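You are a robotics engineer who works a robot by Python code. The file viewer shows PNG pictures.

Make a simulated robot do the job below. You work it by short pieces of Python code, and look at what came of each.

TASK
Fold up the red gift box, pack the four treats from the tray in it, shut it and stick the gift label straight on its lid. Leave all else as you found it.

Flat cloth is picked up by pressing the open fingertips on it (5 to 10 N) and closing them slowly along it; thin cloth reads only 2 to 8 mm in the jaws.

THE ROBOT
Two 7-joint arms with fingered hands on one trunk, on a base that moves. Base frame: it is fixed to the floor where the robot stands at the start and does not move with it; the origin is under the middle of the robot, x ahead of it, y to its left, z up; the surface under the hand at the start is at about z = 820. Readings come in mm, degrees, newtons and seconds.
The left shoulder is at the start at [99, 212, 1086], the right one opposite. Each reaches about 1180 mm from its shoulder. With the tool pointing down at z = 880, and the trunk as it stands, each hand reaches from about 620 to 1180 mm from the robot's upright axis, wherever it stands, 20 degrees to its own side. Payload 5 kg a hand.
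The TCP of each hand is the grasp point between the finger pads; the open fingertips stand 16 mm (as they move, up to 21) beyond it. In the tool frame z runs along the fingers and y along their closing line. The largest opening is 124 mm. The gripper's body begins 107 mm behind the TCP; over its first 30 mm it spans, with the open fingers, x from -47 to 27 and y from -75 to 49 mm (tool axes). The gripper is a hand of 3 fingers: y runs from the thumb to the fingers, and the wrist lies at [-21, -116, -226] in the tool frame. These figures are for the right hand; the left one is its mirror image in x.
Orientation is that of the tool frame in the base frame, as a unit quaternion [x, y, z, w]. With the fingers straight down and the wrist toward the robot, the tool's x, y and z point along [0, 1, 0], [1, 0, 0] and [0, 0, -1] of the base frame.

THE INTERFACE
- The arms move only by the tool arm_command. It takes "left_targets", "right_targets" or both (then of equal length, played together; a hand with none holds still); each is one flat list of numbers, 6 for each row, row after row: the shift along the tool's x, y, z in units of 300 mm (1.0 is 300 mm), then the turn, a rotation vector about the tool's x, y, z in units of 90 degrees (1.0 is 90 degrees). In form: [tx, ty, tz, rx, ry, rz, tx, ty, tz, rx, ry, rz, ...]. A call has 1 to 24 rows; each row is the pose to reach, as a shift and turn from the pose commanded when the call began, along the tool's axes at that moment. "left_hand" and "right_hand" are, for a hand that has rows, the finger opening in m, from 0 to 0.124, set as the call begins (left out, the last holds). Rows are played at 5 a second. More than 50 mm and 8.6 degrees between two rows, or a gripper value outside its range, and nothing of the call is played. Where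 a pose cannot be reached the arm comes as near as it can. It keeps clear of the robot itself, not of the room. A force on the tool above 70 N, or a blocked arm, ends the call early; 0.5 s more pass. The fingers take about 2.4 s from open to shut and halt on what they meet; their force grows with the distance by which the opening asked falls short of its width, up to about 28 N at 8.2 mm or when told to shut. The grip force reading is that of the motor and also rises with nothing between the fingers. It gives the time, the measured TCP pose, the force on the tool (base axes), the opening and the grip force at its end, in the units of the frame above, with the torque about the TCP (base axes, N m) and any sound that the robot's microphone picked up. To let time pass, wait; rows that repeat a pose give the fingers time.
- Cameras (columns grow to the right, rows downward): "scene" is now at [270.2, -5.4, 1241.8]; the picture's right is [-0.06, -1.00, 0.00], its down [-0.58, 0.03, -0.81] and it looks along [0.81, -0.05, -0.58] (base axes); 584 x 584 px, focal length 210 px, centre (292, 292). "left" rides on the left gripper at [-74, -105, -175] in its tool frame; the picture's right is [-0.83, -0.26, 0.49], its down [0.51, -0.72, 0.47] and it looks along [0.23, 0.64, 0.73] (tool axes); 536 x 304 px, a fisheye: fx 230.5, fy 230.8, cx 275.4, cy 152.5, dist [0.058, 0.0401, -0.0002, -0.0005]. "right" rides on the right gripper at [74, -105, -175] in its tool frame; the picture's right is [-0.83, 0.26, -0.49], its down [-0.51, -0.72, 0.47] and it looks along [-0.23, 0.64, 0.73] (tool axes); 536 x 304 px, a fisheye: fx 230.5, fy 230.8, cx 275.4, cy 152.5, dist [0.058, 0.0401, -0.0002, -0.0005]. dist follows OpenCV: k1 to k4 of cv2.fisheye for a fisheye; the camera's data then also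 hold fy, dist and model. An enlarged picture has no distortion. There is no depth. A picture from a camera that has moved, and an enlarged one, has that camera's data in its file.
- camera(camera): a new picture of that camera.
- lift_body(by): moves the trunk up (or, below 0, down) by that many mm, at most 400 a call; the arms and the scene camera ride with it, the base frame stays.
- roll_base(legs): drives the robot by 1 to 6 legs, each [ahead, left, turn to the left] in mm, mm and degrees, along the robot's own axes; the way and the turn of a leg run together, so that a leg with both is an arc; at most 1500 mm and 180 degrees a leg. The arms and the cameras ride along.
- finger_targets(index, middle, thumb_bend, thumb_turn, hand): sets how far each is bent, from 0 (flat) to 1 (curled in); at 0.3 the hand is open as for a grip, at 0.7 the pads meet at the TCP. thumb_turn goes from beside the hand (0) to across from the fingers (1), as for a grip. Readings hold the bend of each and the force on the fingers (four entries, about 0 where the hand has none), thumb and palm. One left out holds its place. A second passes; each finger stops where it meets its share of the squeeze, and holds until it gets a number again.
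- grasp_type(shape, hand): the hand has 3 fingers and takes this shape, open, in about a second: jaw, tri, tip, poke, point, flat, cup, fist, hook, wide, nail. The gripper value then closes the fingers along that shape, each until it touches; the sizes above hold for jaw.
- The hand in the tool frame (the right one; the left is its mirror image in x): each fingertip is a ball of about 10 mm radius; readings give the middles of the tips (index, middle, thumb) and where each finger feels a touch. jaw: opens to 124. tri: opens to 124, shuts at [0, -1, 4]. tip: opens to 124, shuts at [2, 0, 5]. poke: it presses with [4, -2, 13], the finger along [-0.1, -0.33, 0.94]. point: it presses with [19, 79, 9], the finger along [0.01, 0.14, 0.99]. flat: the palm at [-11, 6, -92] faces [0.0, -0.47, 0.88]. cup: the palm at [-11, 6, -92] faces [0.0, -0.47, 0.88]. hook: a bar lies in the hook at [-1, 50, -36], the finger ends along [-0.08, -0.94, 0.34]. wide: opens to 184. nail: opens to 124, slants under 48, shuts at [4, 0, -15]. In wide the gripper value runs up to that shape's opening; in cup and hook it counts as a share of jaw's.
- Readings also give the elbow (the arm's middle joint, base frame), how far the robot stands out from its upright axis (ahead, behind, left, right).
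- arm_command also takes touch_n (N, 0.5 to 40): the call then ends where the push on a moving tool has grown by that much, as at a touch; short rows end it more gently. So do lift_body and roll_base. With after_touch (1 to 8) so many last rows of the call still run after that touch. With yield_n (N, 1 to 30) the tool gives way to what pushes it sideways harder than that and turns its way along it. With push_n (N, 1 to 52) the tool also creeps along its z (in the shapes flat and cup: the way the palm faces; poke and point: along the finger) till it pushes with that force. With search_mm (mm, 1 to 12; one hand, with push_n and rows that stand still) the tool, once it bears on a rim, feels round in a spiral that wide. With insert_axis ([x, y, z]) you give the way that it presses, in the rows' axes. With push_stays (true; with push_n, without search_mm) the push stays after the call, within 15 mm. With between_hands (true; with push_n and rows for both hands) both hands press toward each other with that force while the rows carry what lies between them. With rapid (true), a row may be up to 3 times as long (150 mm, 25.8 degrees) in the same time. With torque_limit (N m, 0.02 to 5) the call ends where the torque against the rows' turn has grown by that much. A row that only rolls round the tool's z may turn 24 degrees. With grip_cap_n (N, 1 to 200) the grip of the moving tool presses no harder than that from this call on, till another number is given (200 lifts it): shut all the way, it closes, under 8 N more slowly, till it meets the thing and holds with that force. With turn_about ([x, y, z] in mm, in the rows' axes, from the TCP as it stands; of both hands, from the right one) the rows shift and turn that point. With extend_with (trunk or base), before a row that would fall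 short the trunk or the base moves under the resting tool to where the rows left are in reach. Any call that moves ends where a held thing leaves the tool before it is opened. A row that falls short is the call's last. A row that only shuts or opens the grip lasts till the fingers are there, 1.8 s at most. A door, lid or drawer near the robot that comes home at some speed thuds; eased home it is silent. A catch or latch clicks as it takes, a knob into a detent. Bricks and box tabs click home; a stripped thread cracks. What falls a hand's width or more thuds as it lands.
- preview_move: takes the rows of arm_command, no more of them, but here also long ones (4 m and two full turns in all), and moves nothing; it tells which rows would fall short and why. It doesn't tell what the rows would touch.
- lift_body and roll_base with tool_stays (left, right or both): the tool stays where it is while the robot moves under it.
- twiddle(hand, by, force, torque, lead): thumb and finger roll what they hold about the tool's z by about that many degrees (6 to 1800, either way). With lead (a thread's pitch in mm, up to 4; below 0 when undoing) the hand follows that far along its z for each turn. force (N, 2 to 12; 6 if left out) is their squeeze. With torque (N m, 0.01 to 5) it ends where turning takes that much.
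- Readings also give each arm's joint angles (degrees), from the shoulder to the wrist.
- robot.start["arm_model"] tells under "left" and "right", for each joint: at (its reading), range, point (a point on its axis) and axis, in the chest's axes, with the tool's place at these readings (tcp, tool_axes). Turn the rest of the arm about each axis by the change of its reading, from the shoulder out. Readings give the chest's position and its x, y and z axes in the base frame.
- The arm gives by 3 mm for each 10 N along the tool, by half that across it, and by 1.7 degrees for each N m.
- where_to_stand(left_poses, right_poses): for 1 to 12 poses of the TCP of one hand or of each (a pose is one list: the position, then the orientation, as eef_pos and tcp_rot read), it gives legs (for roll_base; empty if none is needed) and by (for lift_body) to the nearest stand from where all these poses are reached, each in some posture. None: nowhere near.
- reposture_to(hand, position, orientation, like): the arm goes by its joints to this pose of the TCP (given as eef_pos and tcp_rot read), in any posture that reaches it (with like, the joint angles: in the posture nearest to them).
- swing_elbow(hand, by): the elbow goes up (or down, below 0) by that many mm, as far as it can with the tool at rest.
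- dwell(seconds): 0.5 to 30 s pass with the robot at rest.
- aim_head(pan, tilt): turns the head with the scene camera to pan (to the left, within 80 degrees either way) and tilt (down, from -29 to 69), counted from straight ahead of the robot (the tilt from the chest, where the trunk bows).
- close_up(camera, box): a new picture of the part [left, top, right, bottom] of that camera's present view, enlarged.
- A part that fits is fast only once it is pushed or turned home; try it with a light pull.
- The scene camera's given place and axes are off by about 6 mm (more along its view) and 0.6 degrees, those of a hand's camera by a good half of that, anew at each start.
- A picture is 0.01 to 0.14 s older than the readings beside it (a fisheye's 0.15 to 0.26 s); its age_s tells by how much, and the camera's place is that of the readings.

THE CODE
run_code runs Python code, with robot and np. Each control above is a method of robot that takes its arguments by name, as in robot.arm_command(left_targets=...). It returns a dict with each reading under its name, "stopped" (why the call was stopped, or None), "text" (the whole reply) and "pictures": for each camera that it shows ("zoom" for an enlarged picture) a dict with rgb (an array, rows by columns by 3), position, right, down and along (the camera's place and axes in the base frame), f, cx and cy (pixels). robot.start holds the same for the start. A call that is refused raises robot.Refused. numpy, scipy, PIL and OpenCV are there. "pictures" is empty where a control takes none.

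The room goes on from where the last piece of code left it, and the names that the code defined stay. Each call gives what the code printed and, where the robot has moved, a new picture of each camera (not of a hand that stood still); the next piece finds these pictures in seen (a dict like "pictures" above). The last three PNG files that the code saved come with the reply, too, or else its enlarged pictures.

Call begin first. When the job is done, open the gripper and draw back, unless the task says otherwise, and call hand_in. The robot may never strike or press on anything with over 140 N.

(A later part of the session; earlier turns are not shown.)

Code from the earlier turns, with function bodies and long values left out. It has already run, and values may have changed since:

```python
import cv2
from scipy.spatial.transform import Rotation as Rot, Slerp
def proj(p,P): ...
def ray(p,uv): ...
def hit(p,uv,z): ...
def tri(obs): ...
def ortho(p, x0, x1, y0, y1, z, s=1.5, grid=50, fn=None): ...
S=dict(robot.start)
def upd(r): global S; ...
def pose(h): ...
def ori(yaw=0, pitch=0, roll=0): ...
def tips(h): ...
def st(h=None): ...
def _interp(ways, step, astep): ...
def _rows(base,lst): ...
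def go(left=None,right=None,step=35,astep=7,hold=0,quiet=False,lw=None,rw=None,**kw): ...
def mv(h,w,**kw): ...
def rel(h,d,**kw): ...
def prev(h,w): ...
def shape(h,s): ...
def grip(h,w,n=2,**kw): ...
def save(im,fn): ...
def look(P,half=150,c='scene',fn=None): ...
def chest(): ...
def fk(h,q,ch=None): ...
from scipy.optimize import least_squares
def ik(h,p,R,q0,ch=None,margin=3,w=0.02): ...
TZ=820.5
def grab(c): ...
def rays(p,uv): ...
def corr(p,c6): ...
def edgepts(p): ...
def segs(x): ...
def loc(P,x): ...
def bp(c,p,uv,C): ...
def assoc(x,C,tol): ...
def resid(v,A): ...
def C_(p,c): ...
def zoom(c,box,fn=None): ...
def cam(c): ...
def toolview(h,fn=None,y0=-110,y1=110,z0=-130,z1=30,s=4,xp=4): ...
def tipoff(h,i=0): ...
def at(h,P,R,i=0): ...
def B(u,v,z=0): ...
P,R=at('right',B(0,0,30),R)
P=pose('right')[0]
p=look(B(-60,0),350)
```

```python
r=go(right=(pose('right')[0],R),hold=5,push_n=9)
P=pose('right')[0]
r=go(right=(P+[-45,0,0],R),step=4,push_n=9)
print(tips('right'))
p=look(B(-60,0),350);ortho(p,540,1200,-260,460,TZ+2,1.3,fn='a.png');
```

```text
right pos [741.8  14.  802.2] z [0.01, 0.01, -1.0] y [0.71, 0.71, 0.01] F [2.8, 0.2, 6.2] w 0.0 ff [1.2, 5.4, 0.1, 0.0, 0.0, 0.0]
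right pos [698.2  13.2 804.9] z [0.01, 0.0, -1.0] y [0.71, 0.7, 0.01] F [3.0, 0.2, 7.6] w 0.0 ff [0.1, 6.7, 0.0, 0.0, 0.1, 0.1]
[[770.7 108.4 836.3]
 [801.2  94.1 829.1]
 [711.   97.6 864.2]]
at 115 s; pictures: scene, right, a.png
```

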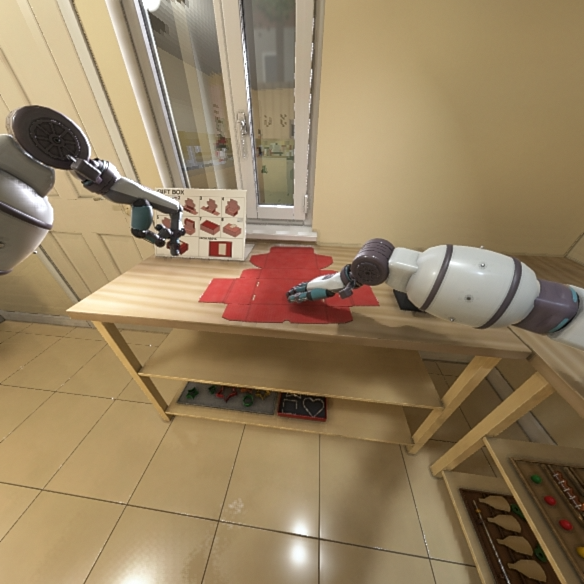

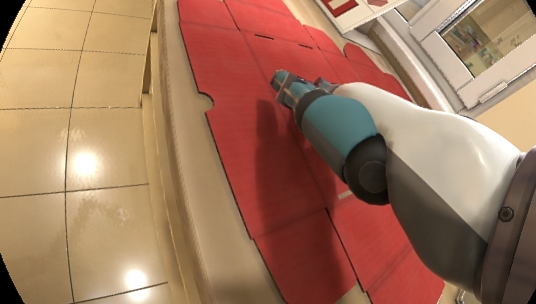

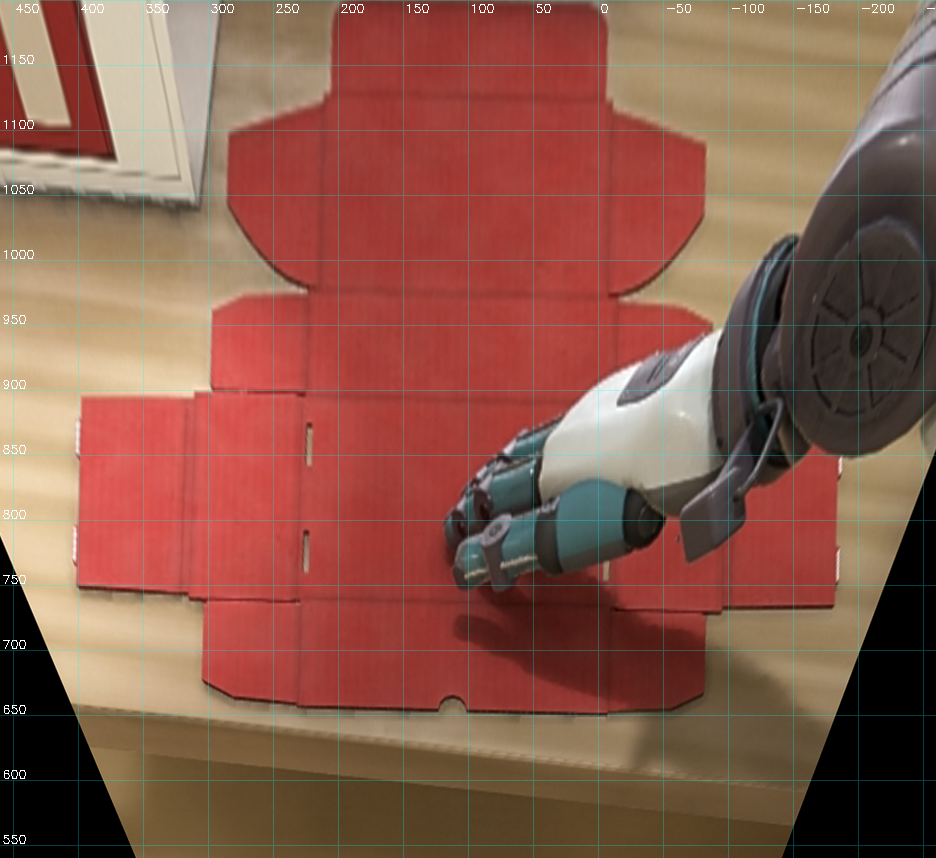

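```python
BX=np.array([815,108.5,-1.4])
rel('right',(0,0,100),quiet=True)
shape('right','poke');shape('left','poke')
RL=ori(-20);RR=ori(20)
go(left=[at('left',B(100,250,130),RL),at('left',B(100,250,24),RL)],right=[at('right',B(100,-250,130),RR),at('right',B(100,-250,24),RR)],hold=2)
print(tips('left')[0],tips('right')[0])
for h in ('left','right'):
    rel(h,(0,0,-20),step=2,touch_n=2,quiet=True);print(h,tips(h)[0],S[h+'_fingertips'][0])
look(tips('left')[0],70,fn='a.png');look(tips('right')[0],70,fn='b.png');
```

```text
OFF right 4.1 1.8
left pos [922.6 359.3 849.2] z [0.0, -0.0, -1.0] y [0.94, -0.34, 0.0] F [0.3, 0.9, 0.2] w 0.0 ff [0.0, 0.0, 0.1, 0.1, 0.0, 0.0]
right pos [ 908.4 -148.2  846.4] z [-0.01, -0.0, -1.0] y [0.94, 0.35, -0.01] F [-0.2, -0.5, -0.1] w 0.0 ff [0.1, 0.1, 0.0, 0.0, 0.0, 0.0]
[921.1 355.1 845.2] [ 908.6 -143.3  842.5]
STOPPED stopped in row 9 (left hand): the force on the tool changed by as much as was asked; the commanded pose now lies on the row's line, as far along as the tool got
left [920.6 355.3 830.3] [-4.5, 0.0, 4.0]
STOPPED stopped in row 8 (right hand): the force on the tool changed by as much as was asked; the commanded pose now lies on the row's line, as far along as the tool got
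right [ 908.2 -142.4  830.8] [4.5, 1.9, 3.9]
at 126 s; pictures: scene, right, left, a.png, b.png
```

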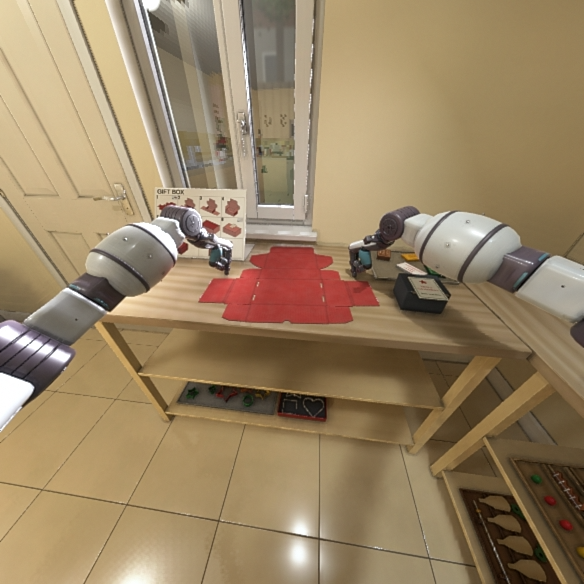

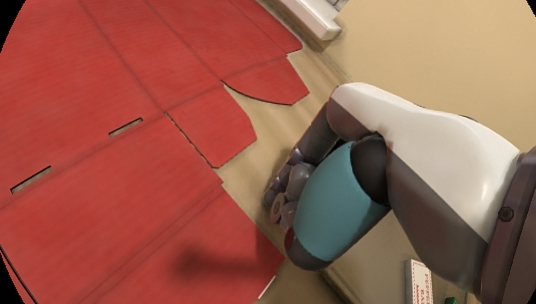

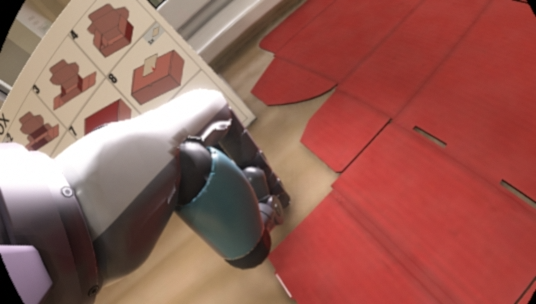

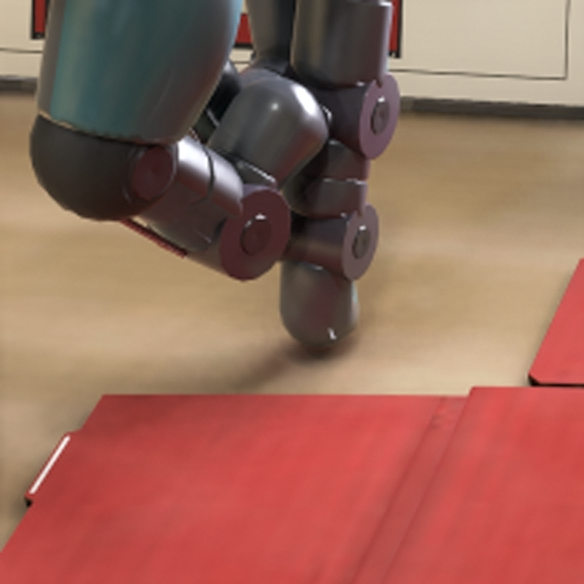

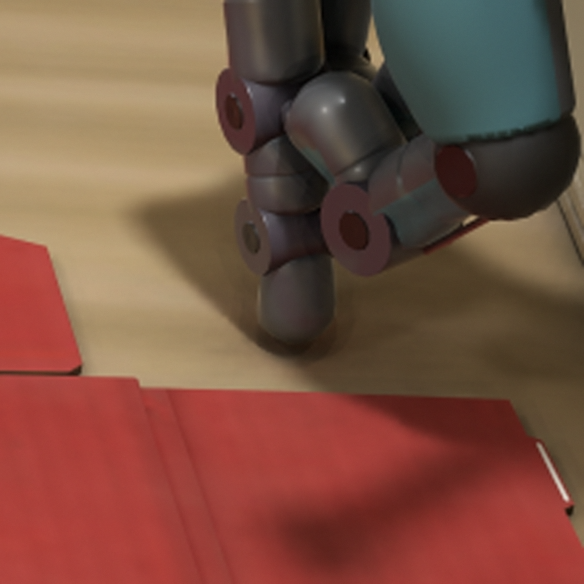

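```python
PL=pose('left')[0];PR=pose('right')[0]
r=go(left=(PL+[-89,0,0],RL),right=(PR+[-89,0,0],RR),step=4,push_n=2)
print(tips('left')[0],tips('right')[0])
p=look(B(-60,0),370);ortho(p,540,1200,-260,460,TZ+2,1.3,fn='a.png');
```

```text
left pos [833.5 359.6 835.5] z [0.0, -0.0, -1.0] y [0.94, -0.34, 0.0] F [-0.8, -0.1, 0.7] w 0.0 ff [1.0, 0.1, 0.1, 0.1, 0.0, 0.0]
right pos [ 819.5 -148.3  834.7] z [-0.0, 0.0, -1.0] y [0.94, 0.34, -0.0] F [-0.1, 0.5, 2.0] w 0.0 ff [2.0, 0.0, 0.0, 0.1, 0.0, 0.0]
[832.1 354.  831.1] [ 819.  -143.7  830.6]
at 131 s; pictures: scene, right, left, a.png
```

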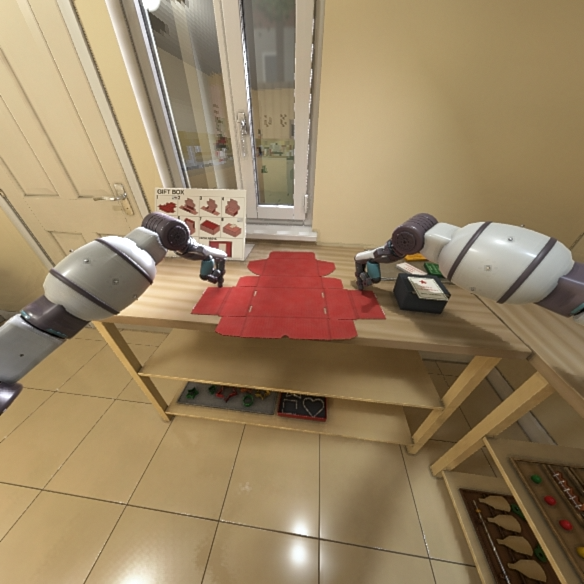

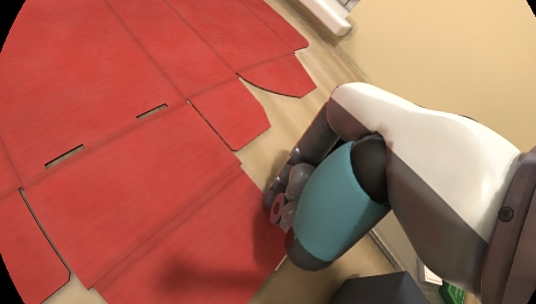

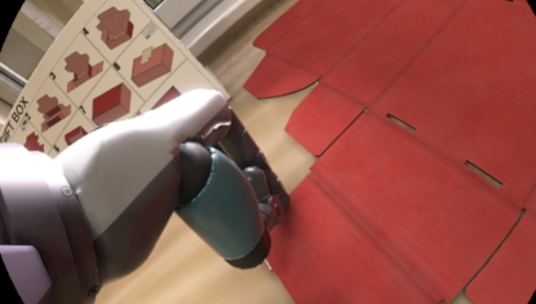

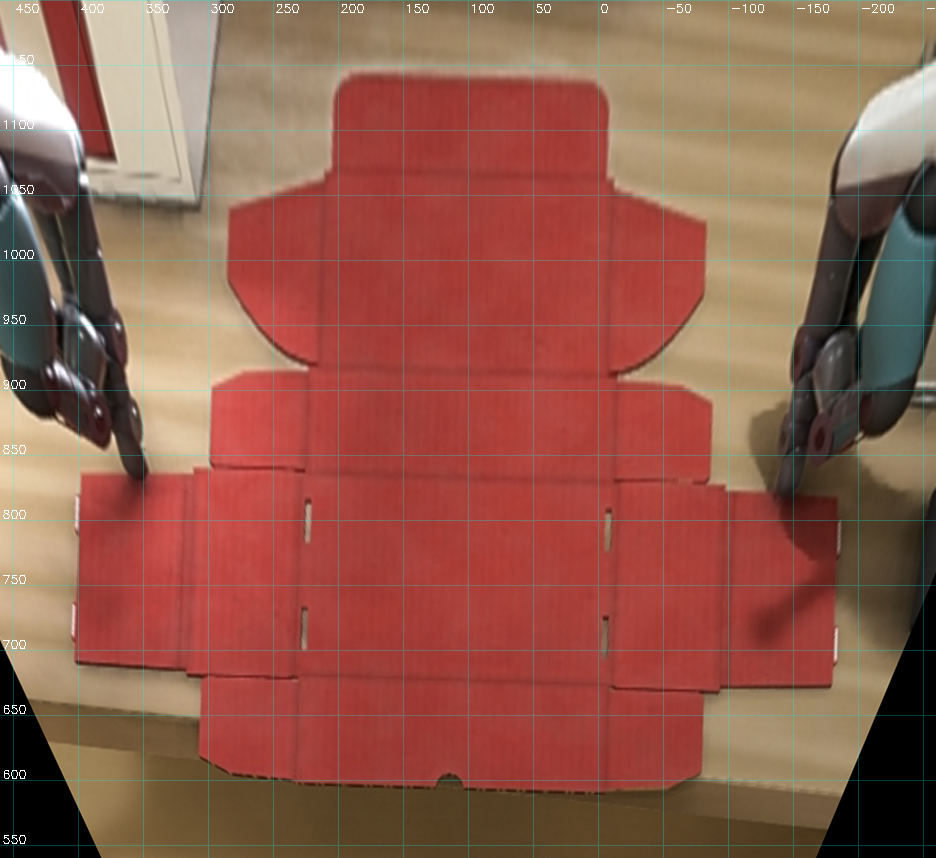

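```python
BX=np.array([753.5,109,-1.8])
ANG=dict(F=0,K=0,FL=0,FR=0,KL=0,KR=0,SL=0,SR=0,PL=0,PR=0,IL=0,IR=0,D=0,DL=0,DR=0,T=0)
def panels(A=None,bx=None):
    a=dict(ANG);a.update(A or {});bx=BX if bx is None else bx
    def H(pt,ax,deg):
        M=np.eye(4);M[:3,:3]=Rot.from_rotvec(np.array(ax,float)*np.radians(deg)).as_matrix();pt=np.array([pt[0],pt[1],0.]);M[:3,3]=pt-M[:3,:3]@pt;return M
    W=np.eye(4);W[:3,:3]=Rot.from_euler('z',bx[2],degrees=True).as_matrix();W[:3,3]=[bx[0],bx[1],TZ+1.3]
    T={'B':W};G={'B':[(-78,-121),(78,-121),(78,121),(-78,121)]}
    T['F']=W@H((-78,0),(0,1,0),a['F']);G['F']=[(-78,-119),(-159.5,-119),(-159.5,119),(-78,119)]
    T['K']=W@H((78,0),(0,-1,0),a['K']);G['K']=[(78,-119),(160,-119),(160,119),(78,119)]
    T['D']=T['K']@H((160,0),(0,-1,0),a['D']);G['D']=[(160,-111),(311,-111),(311,111),(160,111)]
    T['T']=T['D']@H((311,0),(0,-1,0),a['T']);G['T']=[(311,-105),(372,-105),(383,-100),(387,-88),(387,88),(383,100),(372,105),(311,105)]
    for s,n in ((1,'L'),(-1,'R')):
        ax=(s,0,0)
        T['F'+n]=T['F']@H((0,119*s),ax,a['F'+n]);G['F'+n]=[(-81,119*s),(-81,192.5*s),(-143,192.5*s),(-155,168*s),(-157.5,119*s)]
        T['K'+n]=T['K']@H((0,119*s),ax,a['K'+n]);G['K'+n]=[(81,119*s),(81,192.5*s),(143,192.5*s),(155,168*s),(157.5,119*s)]
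        T['S'+n]=W@H((0,121*s),ax,a['S'+n]);G['S'+n]=[(-79.5,121*s),(79.5,121*s),(79.5,204*s),(-79.5,204*s)]
        T['P'+n]=T['S'+n]@H((0,204*s),ax,a['P'+n]);G['P'+n]=[(-74,204*s),(74,204*s),(74,211*s),(-74,211*s)]
        T['I'+n]=T['P'+n]@H((0,211*s),ax,a['I'+n]);G['I'+n]=[(-74,211*s),(74,211*s),(74,291*s),(-74,291*s)]
        T['D'+n]=T['D']@H((0,111*s),ax,a['D'+n]);G['D'+n]=[(162,111*s),(168,132*s),(185,156*s),(228,183*s),(281,183*s),(305,111*s)]
    return T,{k:np.array([(T[k]@[u,v,0,1])[:3] for u,v in G[k]]) for k in G}
def PP(k,u,v,w=0,A=None):
    return (panels(A)[0][k]@[u,v,w,1])[:3]
def overlay(p,A=None,fn=None,keys=None,sc=1.6,bx=None):
    im=cv2.resize(p['rgb'],None,fx=sc,fy=sc,interpolation=cv2.INTER_CUBIC);ov=im.copy()
    for k,g in panels(A,bx)[1].items():
        if keys and k not in keys: continue
        g2=np.vstack([np.linspace(g[i],g[(i+1)%len(g)],8) for i in range(len(g))])
        if ((g2-p['position'])@p['along']).min()<10: continue
        cv2.polylines(ov,[np.round(((proj(p,g2)+.5)*sc-.5)*8).astype(np.int32)],True,(0,255,255),1,cv2.LINE_AA,3)
    im=cv2.addWeighted(im,0.45,ov,0.55,0)
    if fn: save(im,fn)
    return im
def inbox(P):
    P=np.atleast_2d(P);q=loc(P,BX);return np.c_[q,P[:,2]-TZ].squeeze()
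def press(h,n=6,dz=25):
    r=rel(h,(0,0,-dz),step=2.5,touch_n=2,quiet=True)
    r=mv(h,pose(h),hold=5,push_n=n,push_stays=True)
    print('tip in box frame',inbox(tips(h)[0]))
go(left=(pose('left')[0]+[5,0,120],RL),right=(pose('right')[0]+[5,0,120],RR),quiet=True)
RR=ori(88)
go(right=[at('right',B(5,-40,120),RR),at('right',B(5,-40,28),RR)],hold=1)
print(S['right_joint angles'],S['right_elbow'])
press('right',7)
shape('left','flat');print(S['left_fingertips'])
RL=ori(-45,10)
prev('left',[at('left',B(-190,70,100),RL,1),at('left',B(-190,70,-25),RL,1),at('left',B(-60,70,60),RL,1)])
overlay(look(B(0,0),330),fn='a.png');
```

```text
right pos [762.3  68.5 855.1] z [0.01, -0.0, -1.0] y [0.04, 1.0, -0.0] F [-1.1, 0.0, -0.2] w 0.0 ff [0.0, 0.1, 0.1, 0.0, 0.1, 0.0]
[113.4, 31.4, -70.8, 79.8, 101.9, -72.6, -44.0] [446.4, -335.1, 1009.5]
STOPPED stopped in row 8 (right hand): the force on the tool changed by as much as was asked; the commanded pose now lies on the row's line, as far along as the tool got
right pos [762.9  67.5 837.1] z [0.01, -0.0, -1.0] y [0.04, 1.0, 0.0] F [0.5, 0.0, 5.6] w 0.0 ff [6.0, 0.1, 0.0, 0.0, 0.1, 0.1]
tip in box frame [  5.4 -40.9  13. ]
[[-15.0, 115.5, -26.1], [14.7, 123.0, -15.0], [-54.1, 67.3, -56.7]]
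every row is in reach
left fingertips at the last pose, as now bent (base frame): [[668.0, 166.0, 889.0], [696.0, 181.0, 881.0], [603.0, 175.0, 912.0]]
at 141 s; pictures: scene, right, left, a.png
```

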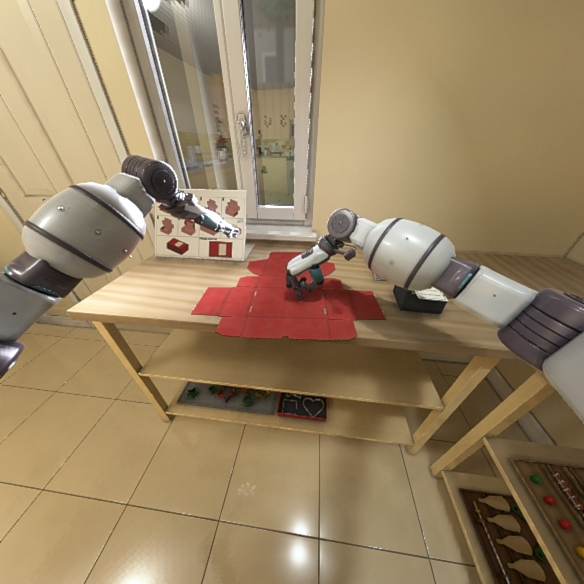

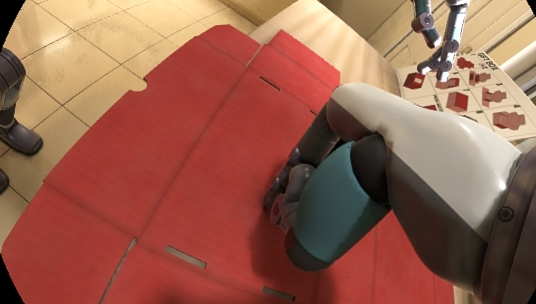

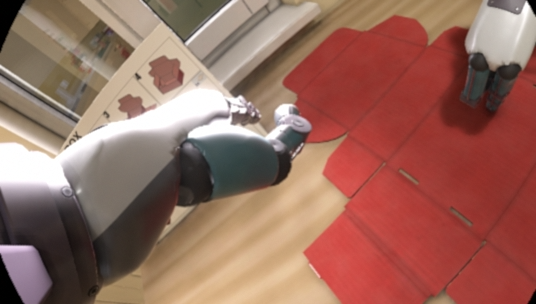

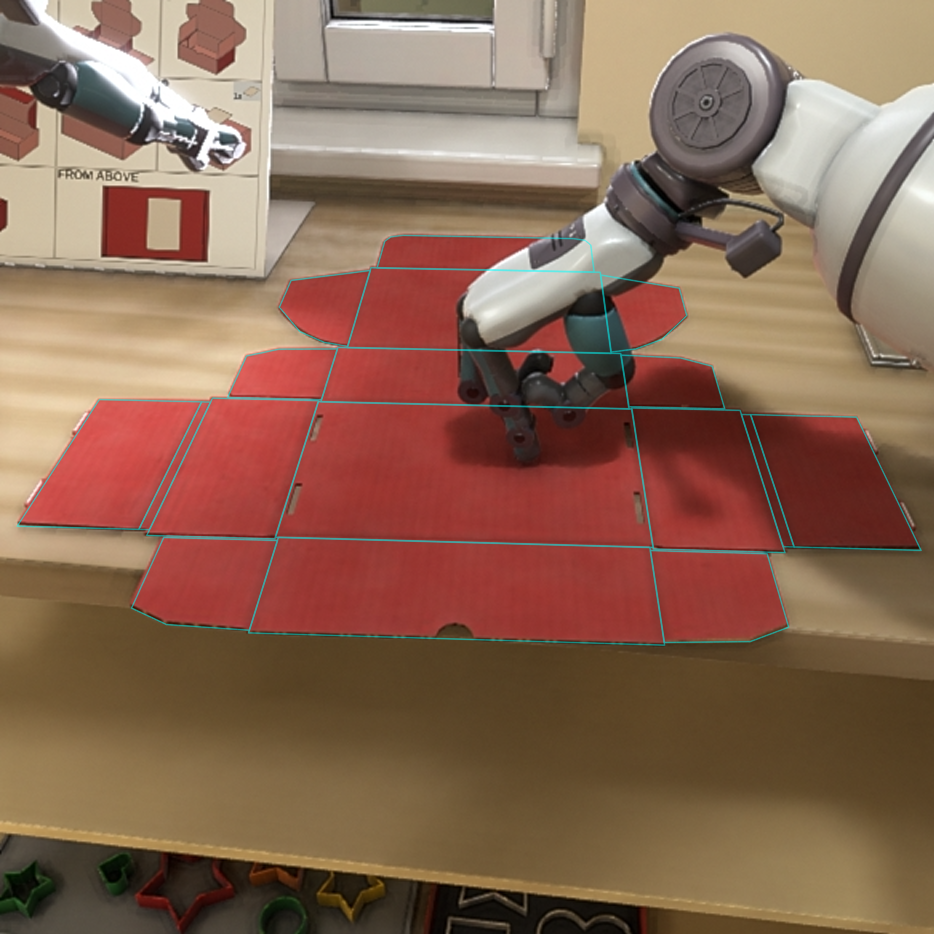

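```python
RL=ori(-40,10)
go(left=[at('left',B(-195,50,120),RL,1),at('left',B(-190,50,-16),RL,1)],hold=2)
print(S['left_fingertips'],inbox(tips('left')),S['left_joint angles'])
def fw(phi,v,r=70,off=10): return PP('F',-78-r,v,-off,{'F':phi})
go(left=[at('left',B(-160,50,-14),RL,1)]+[at('left',fw(a,50),RL,1) for a in range(0,61,10)],step=7,hold=3)
print(inbox(tips('left')));st('right')
overlay(look(B(0,0),260),{'F':60},fn='a.png');
```

```text
>> left hand out of reach, approached as far as the arm can: row 12 (row 12: joint 4 at its end (1 is at the shoulder); short by 27.0 mm and 1.0 degrees)
left pos [485.5 237.5 907.5] z [0.13, -0.1, -0.99] y [0.77, -0.62, 0.16] F [-0.4, 0.3, 0.7] w 0.0 ff [0.1, 0.1, 0.1, 0.0, 0.1, 0.1]
  OFF left 140.9 1.4
[[-15.6, 118.4, -29.7], [15.1, 131.2, -23.7], [-51.1, 69.3, -57.5]] [[-191.8   40.2  135.4]
 [-162.4   56.5  131.6]
 [-255.4   43.6  154.9]] [80.5, 62.1, -34.9, 143.9, 64.4, -73.6, 31.4]
left pos [527.4 233.1 831.4] z [0.13, -0.11, -0.98] y [0.75, -0.63, 0.17] F [0.5, -1.0, -0.4] w 0.0 ff [0.0, 0.0, 0.1, 0.1, 0.0, 0.1]
[[-152.1   35.6   60.7]
 [-122.7   50.7   57.3]
 [-215.9   40.7   79.5]]
right pos [763.4  64.2 836.6] z [0.01, -0.0, -1.0] y [0.04, 1.0, -0.0] F [-1.2, -3.7, 10.2] w 0.0 ff [10.2, 0.1, 0.0, 0.0, 0.0, 0.0]
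at 153 s; pictures: scene, left, a.png
```

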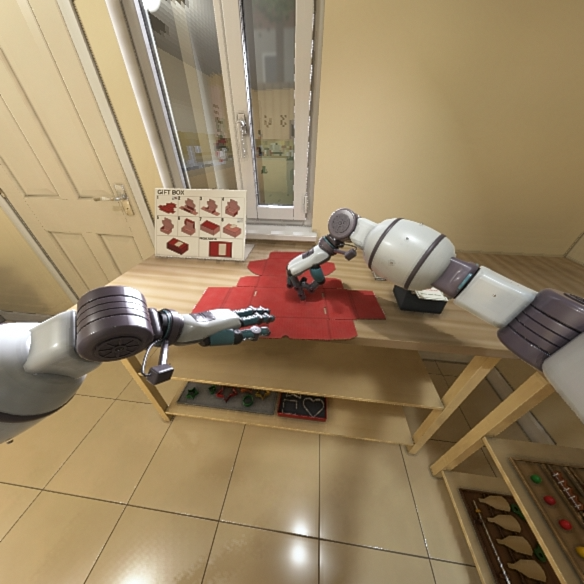

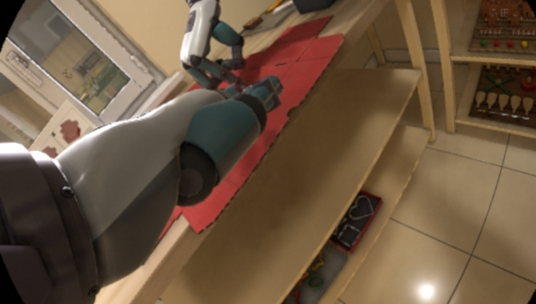

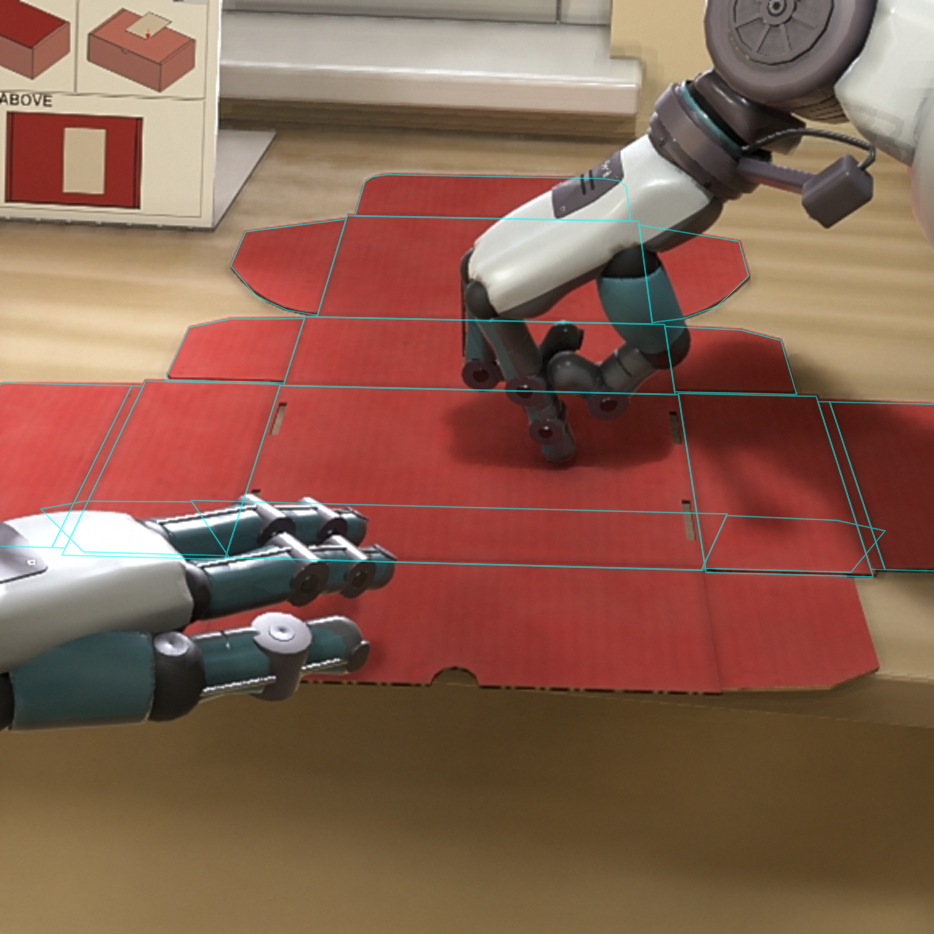

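```python
class Halt(Exception): pass
def go(left=None,right=None,step=35,astep=7,hold=0,quiet=False,lw=None,rw=None,strict=True,**kw):
    ways={}
    for h,w in (('left',left),('right',right)):
        if w is None: continue
        if isinstance(w,tuple): w=[w]
        ways[h]=[(np.array(p,float),R if R is not None else pose(h)[1]) for p,R in w]
    out=_interp(ways,step,astep)
    for h in out: out[h]+= [out[h][-1]]*hold
    base={h:pose(h) for h in ways};n=len(next(iter(out.values())))
    r=None;stop=False
    for i in range(0,n,24):
        a=dict(kw)
        for h in out:
            a[h+'_targets']=_rows(base[h],out[h][i:i+24]);base[h]=out[h][i:i+24][-1]
        if lw is not None: a['left_hand']=lw/1000
        if rw is not None: a['right_hand']=rw/1000
        r=upd(robot.arm_command(**a))
        for ln in r['text'].split('\n'):
            if any(w in ln.lower() for w in ('sound','heard','click','short','thud','note')): print('  >>',ln)
        if r['stopped']:
            print('STOPPED',r['stopped'][:110]);stop=True;break
        if 'out of reach' in r['text']: stop=True;break
    bad=False
    for h in ways:
        e=np.linalg.norm(pose(h)[0]-out[h][-1][0]);ea=np.degrees((pose(h)[1].inv()*out[h][-1][1]).magnitude())
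        if not quiet: st(h)
        if (e>5 or ea>3) and not r['stopped'] and 'push_n' not in kw: print('  OFF',h,round(e,1),round(ea,1))
        if e>12 and not r['stopped'] and 'push_n' not in kw: bad=True
    if strict and (bad or 'out of reach' in r['text'] or (r['stopped'] and 'touch_n' not in kw)): raise Halt('move fell short')
    return r
go(left=(pose('left')[0]+[20,40,120],pose('left')[1]),right=(pose('right')[0]+[0,0,110],RR),quiet=True)
r=upd(robot.roll_base(legs=[[-100,0,0]]));print(r['stopped'],S['robot x, y, heading']);st()
p=look(B(0,0),330);overlay(p,fn='a.png');
```

```text
OFF right 6.5 0.4
None [-168.4, 97.5, 0.3]
left pos [445.8 274.7 950.1] z [0.13, -0.11, -0.99] y [0.75, -0.63, 0.17] F [0.2, -0.4, 0.4] w 0.0 ff [0.0, 0.1, 0.0, 0.0, 0.1, 0.0]
right pos [664.7  66.4 939.8] z [0.0, 0.0, -1.0] y [0.04, 1.0, 0.0] F [0.1, 0.0, -0.5] w 0.0 ff [0.0, 0.0, 0.1, 0.1, 0.0, 0.1]
at 157 s; pictures: scene, right, left, a.png
```

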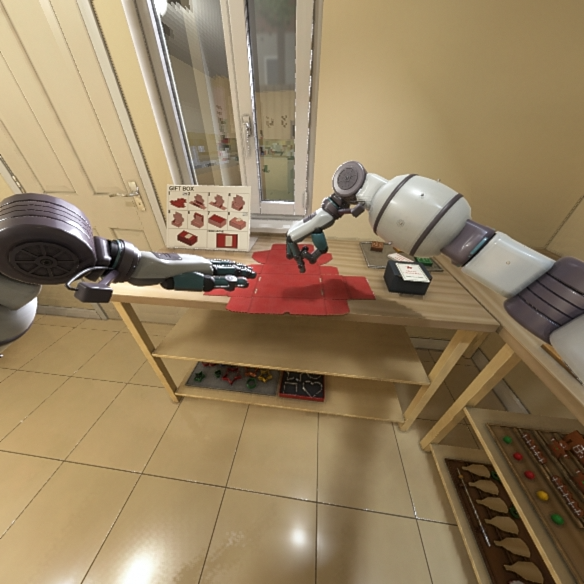

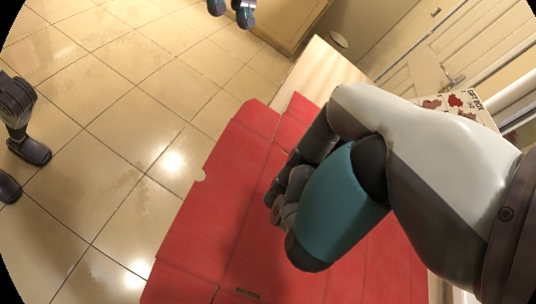

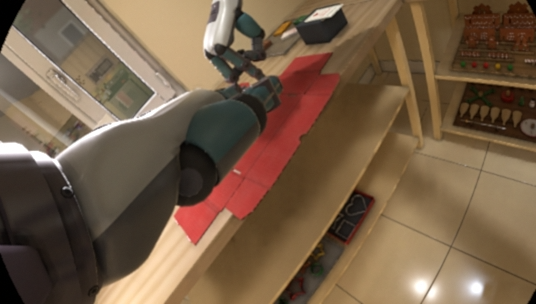

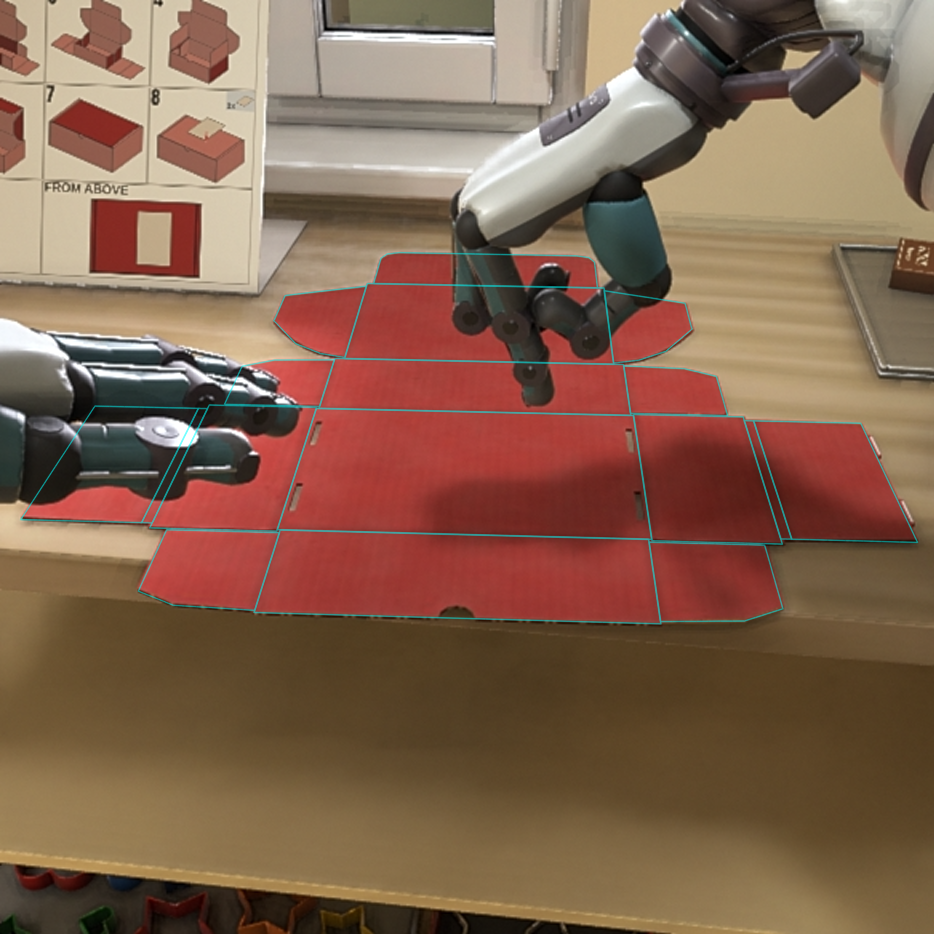

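```python
RL=ori(-45,10)
go(left=[at('left',B(-195,50,120),RL,1),at('left',B(-190,50,-16),RL,1)],right=[at('right',B(5,-40,120),RR),at('right',B(5,-40,28),RR)],hold=2)
print(inbox(tips('left')),S['left_joint angles'],S['right_joint angles'])
press('right',7)
go(left=[at('left',B(-160,50,-14),RL,1)]+[at('left',fw(a,50),RL,1) for a in range(0,61,10)],step=7,hold=3)
print(inbox(tips('left')));st('right')
overlay(look(B(0,0),260),{'F':60},fn='a.png');
```

```text
left pos [470.6 243.2 756. ] z [0.13, -0.12, -0.99] y [0.7, -0.7, 0.17] F [0.3, -0.3, 0.6] w 0.0 ff [0.1, 0.0, 0.1, 0.0, 0.0, 0.0]
right pos [761.1  69.3 853.6] z [0.0, 0.0, -1.0] y [0.04, 1.0, 0.0] F [-0.2, -0.1, 0.3] w 0.0 ff [0.1, 0.0, 0.0, 0.0, 0.0, 0.1]
[[-216.6   37.2  -15.1]
 [-186.    49.8  -18.4]
 [-279.7   47.6    3.6]] [68.6, 57.6, -41.4, 127.9, 57.1, -56.7, 11.5] [115.8, 19.8, -68.5, 53.9, 102.5, -78.2, -57.7]
STOPPED stopped in row 8 (right hand): the force on the tool changed by as much as was asked; the commanded pose now l
right pos [760.   70.2 838. ] z [-0.0, 0.0, -1.0] y [0.04, 1.0, 0.0] F [-1.5, 2.3, 7.3] w 0.0 ff [7.0, 0.1, 0.0, 0.0, 0.0, 0.0]
tip in box frame [  2.4 -37.   13.7]
left pos [536.2 244.  830.7] z [0.12, -0.11, -0.99] y [0.69, -0.7, 0.16] F [-1.7, 1.7, -4.0] w 0.0 ff [0.0, 3.9, 0.0, 0.0, 0.1, 0.0]
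[[-151.    39.6   58.7]
 [-119.3   52.4   59.5]
 [-213.9   50.3   78.1]]
right pos [761.7  69.8 839.4] z [0.0, 0.0, -1.0] y [0.04, 1.0, 0.0] F [3.6, 0.6, 7.7] w 0.0 ff [8.0, 0.0, 0.0, 0.1, 0.1, 0.0]
at 167 s; pictures: scene, right, left, a.png
```

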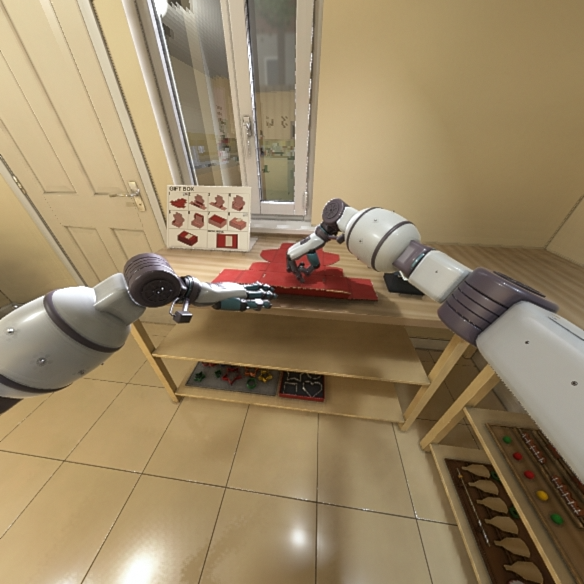

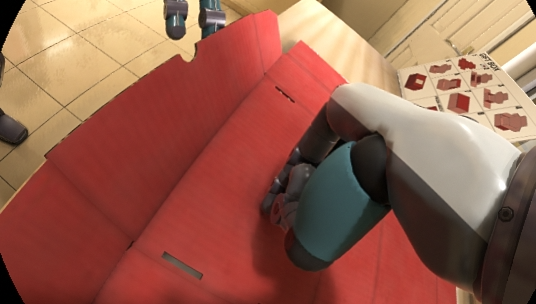

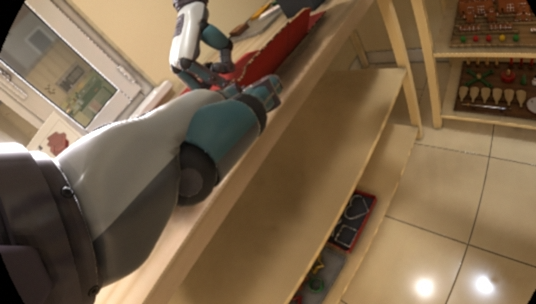

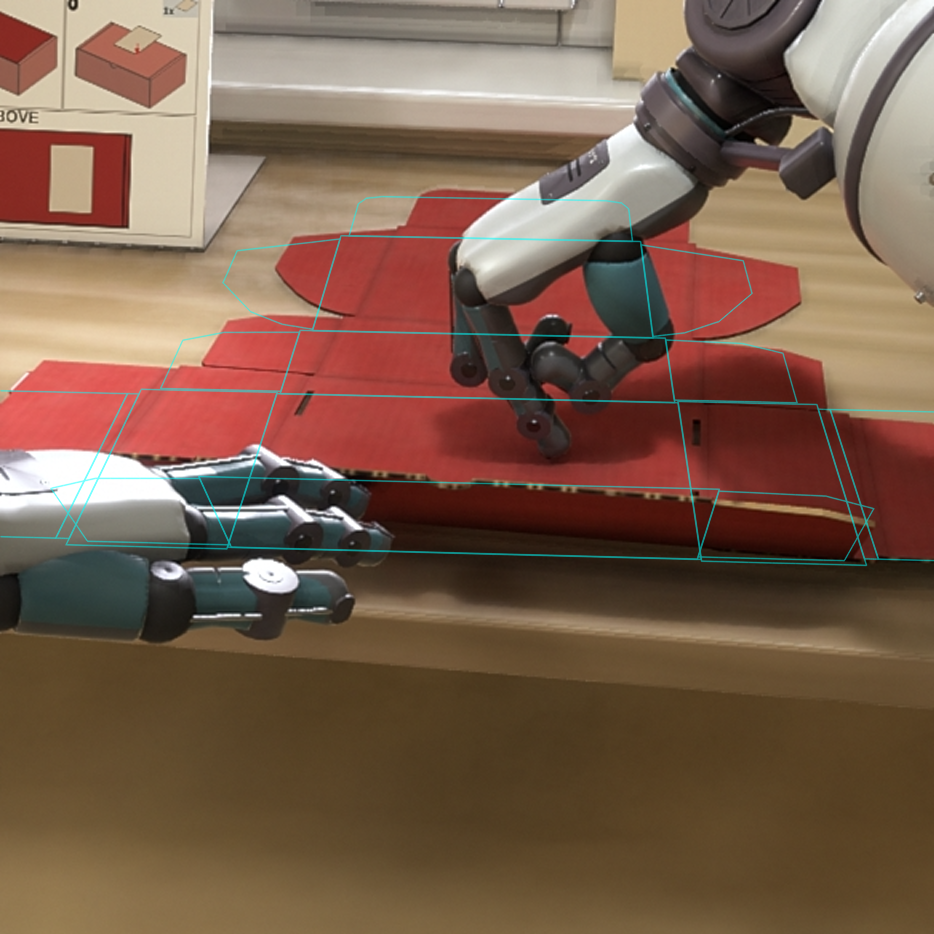

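```python
rel('left',(-60,20,-20),step=10,hold=2)
st('right')
pA=look(B(30,0),330);save(cv2.resize(pA['rgb'],None,fx=1.6,fy=1.6,interpolation=cv2.INTER_CUBIC),'a.png')
ortho(pA,540,1200,-260,460,TZ+2,1.3,fn='b.png');
pR=zoom('right',[0,0,304,304],'c.png')
```

```text
left pos [476.1 262.2 810.7] z [0.12, -0.12, -0.99] y [0.7, -0.7, 0.17] F [0.3, 0.6, -1.1] w 0.0 ff [0.0, 0.0, 0.0, 0.1, 0.0, 0.1]
right pos [761.   67.  836.6] z [-0.0, -0.0, -1.0] y [0.04, 1.0, -0.0] F [-1.7, -3.6, 9.4] w 0.0 ff [9.4, 0.1, 0.0, 0.0, 0.1, 0.0]
at 170 s; pictures: scene, right, left, a.png, b.png, c.png
```

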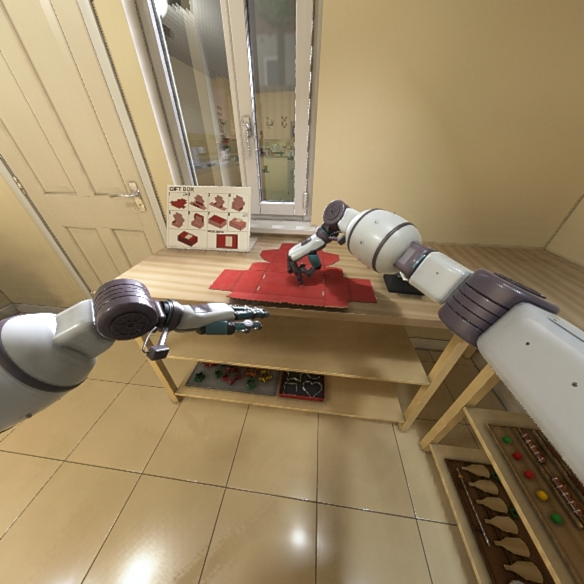

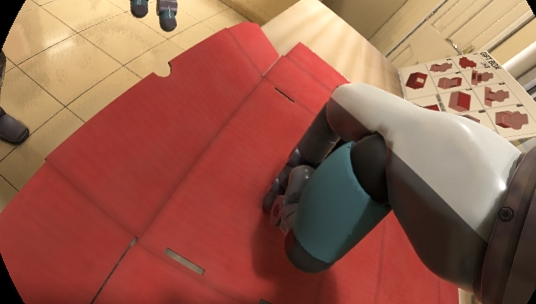

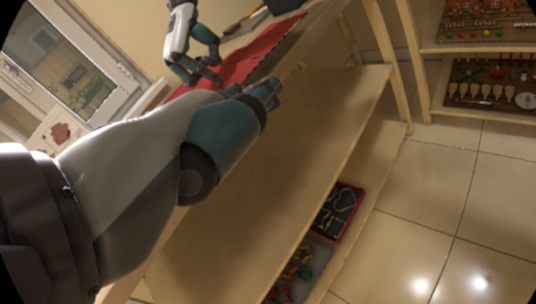

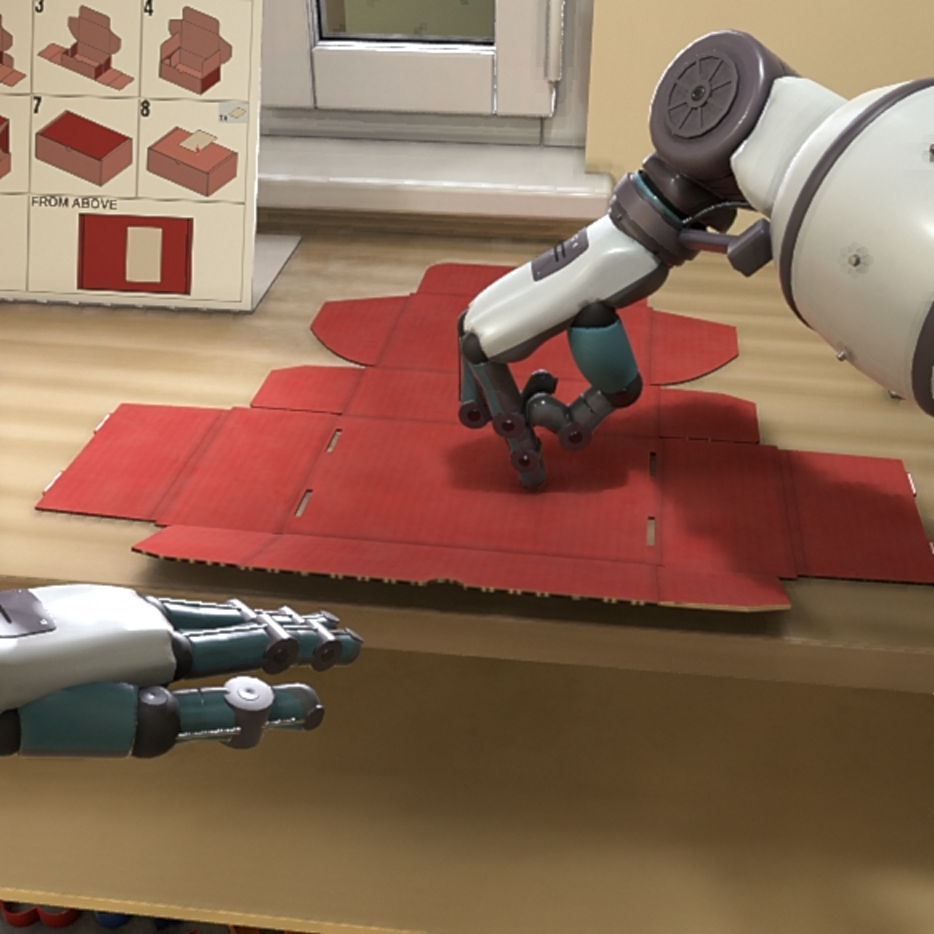

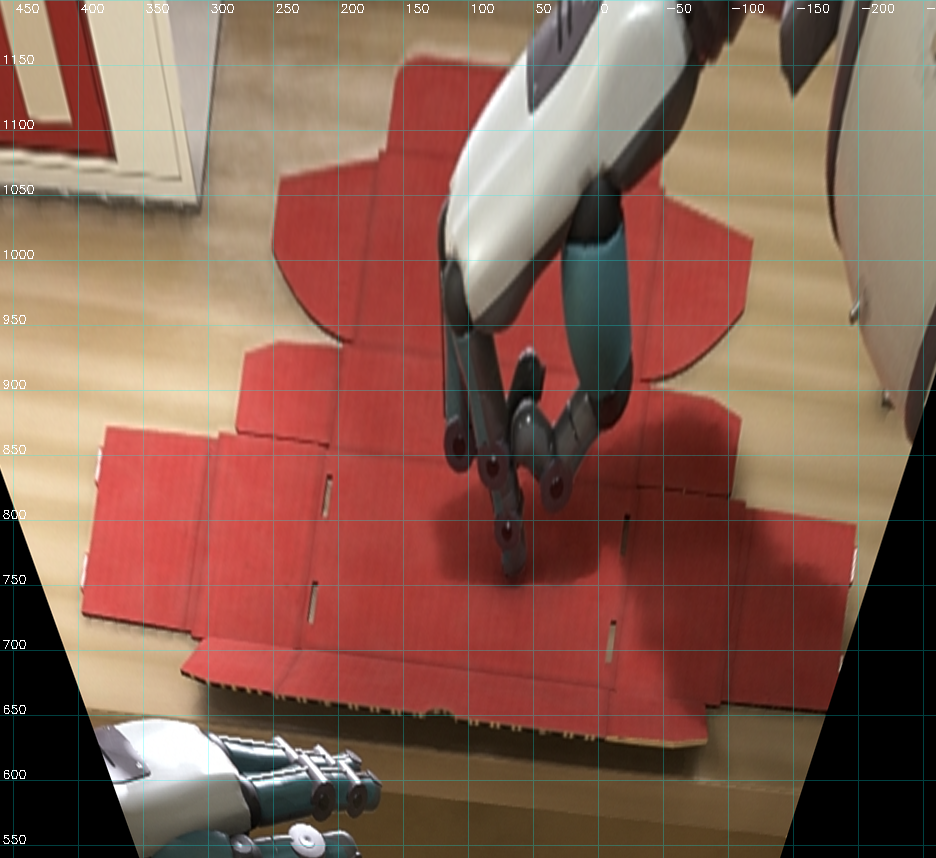

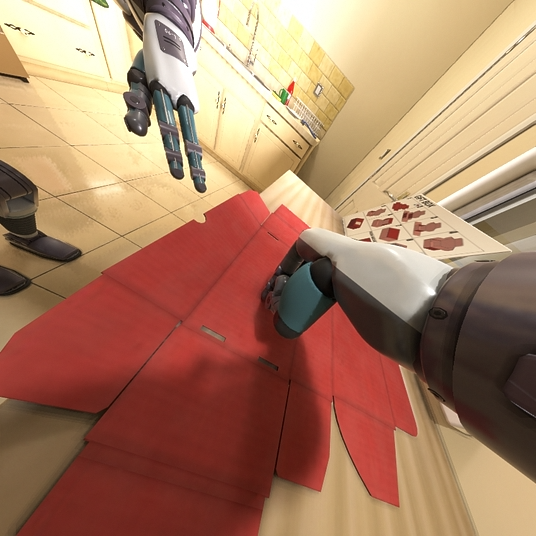

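```python
def fit(obs,free,pose_free=True,apply=True,A0=None):
    # obs: list of (picture, scale, [(panel,u,v,px,py),...])
    global BX
    A0=dict(ANG,**(A0 or {}))
    def un(x):
        if pose_free: return x[:3],dict(A0,**dict(zip(free,x[3:])))
        return BX,dict(A0,**dict(zip(free,x)))
    def f(x):
        bx,A=un(x);T=panels(A,bx)[0];o=[]
        for p,sc,L in obs:
            for k,u,v,px,py in L:
                X=(T[k]@[u,v,0.8,1])[:3];d=ray(p,((px+.5)/sc-.5,(py+.5)/sc-.5));o.append(np.cross(X-p['position'],d))
        return np.concatenate(o)
    x=np.r_[BX if pose_free else [],[A0[k] for k in free]].astype(float)
    s=least_squares(f,x,loss='soft_l1',f_scale=1.5);bx,A=un(s.x)
    print('BX',bx,{k:round(float(A[k]),1) for k in free},'res',np.linalg.norm(s.fun.reshape(-1,3),axis=1))
    if apply: BX=np.array(bx);ANG.update(A)
fit([(pA,1.6,[('B',41.5,115.5,335,440),('B',-41.5,115.5,304,503),('B',41.5,-115.5,653,464),('B',-41.5,-115.5,651,531),('IL',74,291,120,404),('IL',-74,291,36,508),('IR',74,-291,903,459),('FL',-143,192.5,132,547),('FR',-143,-192.5,790,606),('F',-159.5,0,441,583)])],['F'])
overlay(pA,fn='a.png');
```

```text
BX [762.   99.2  -7.7] {'F': 22.4} res [0.5 0.3 0.2 0.4 2.7 1.5 0.8 0.6 0.3 2.4]
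at 170 s; pictures: a.png
```

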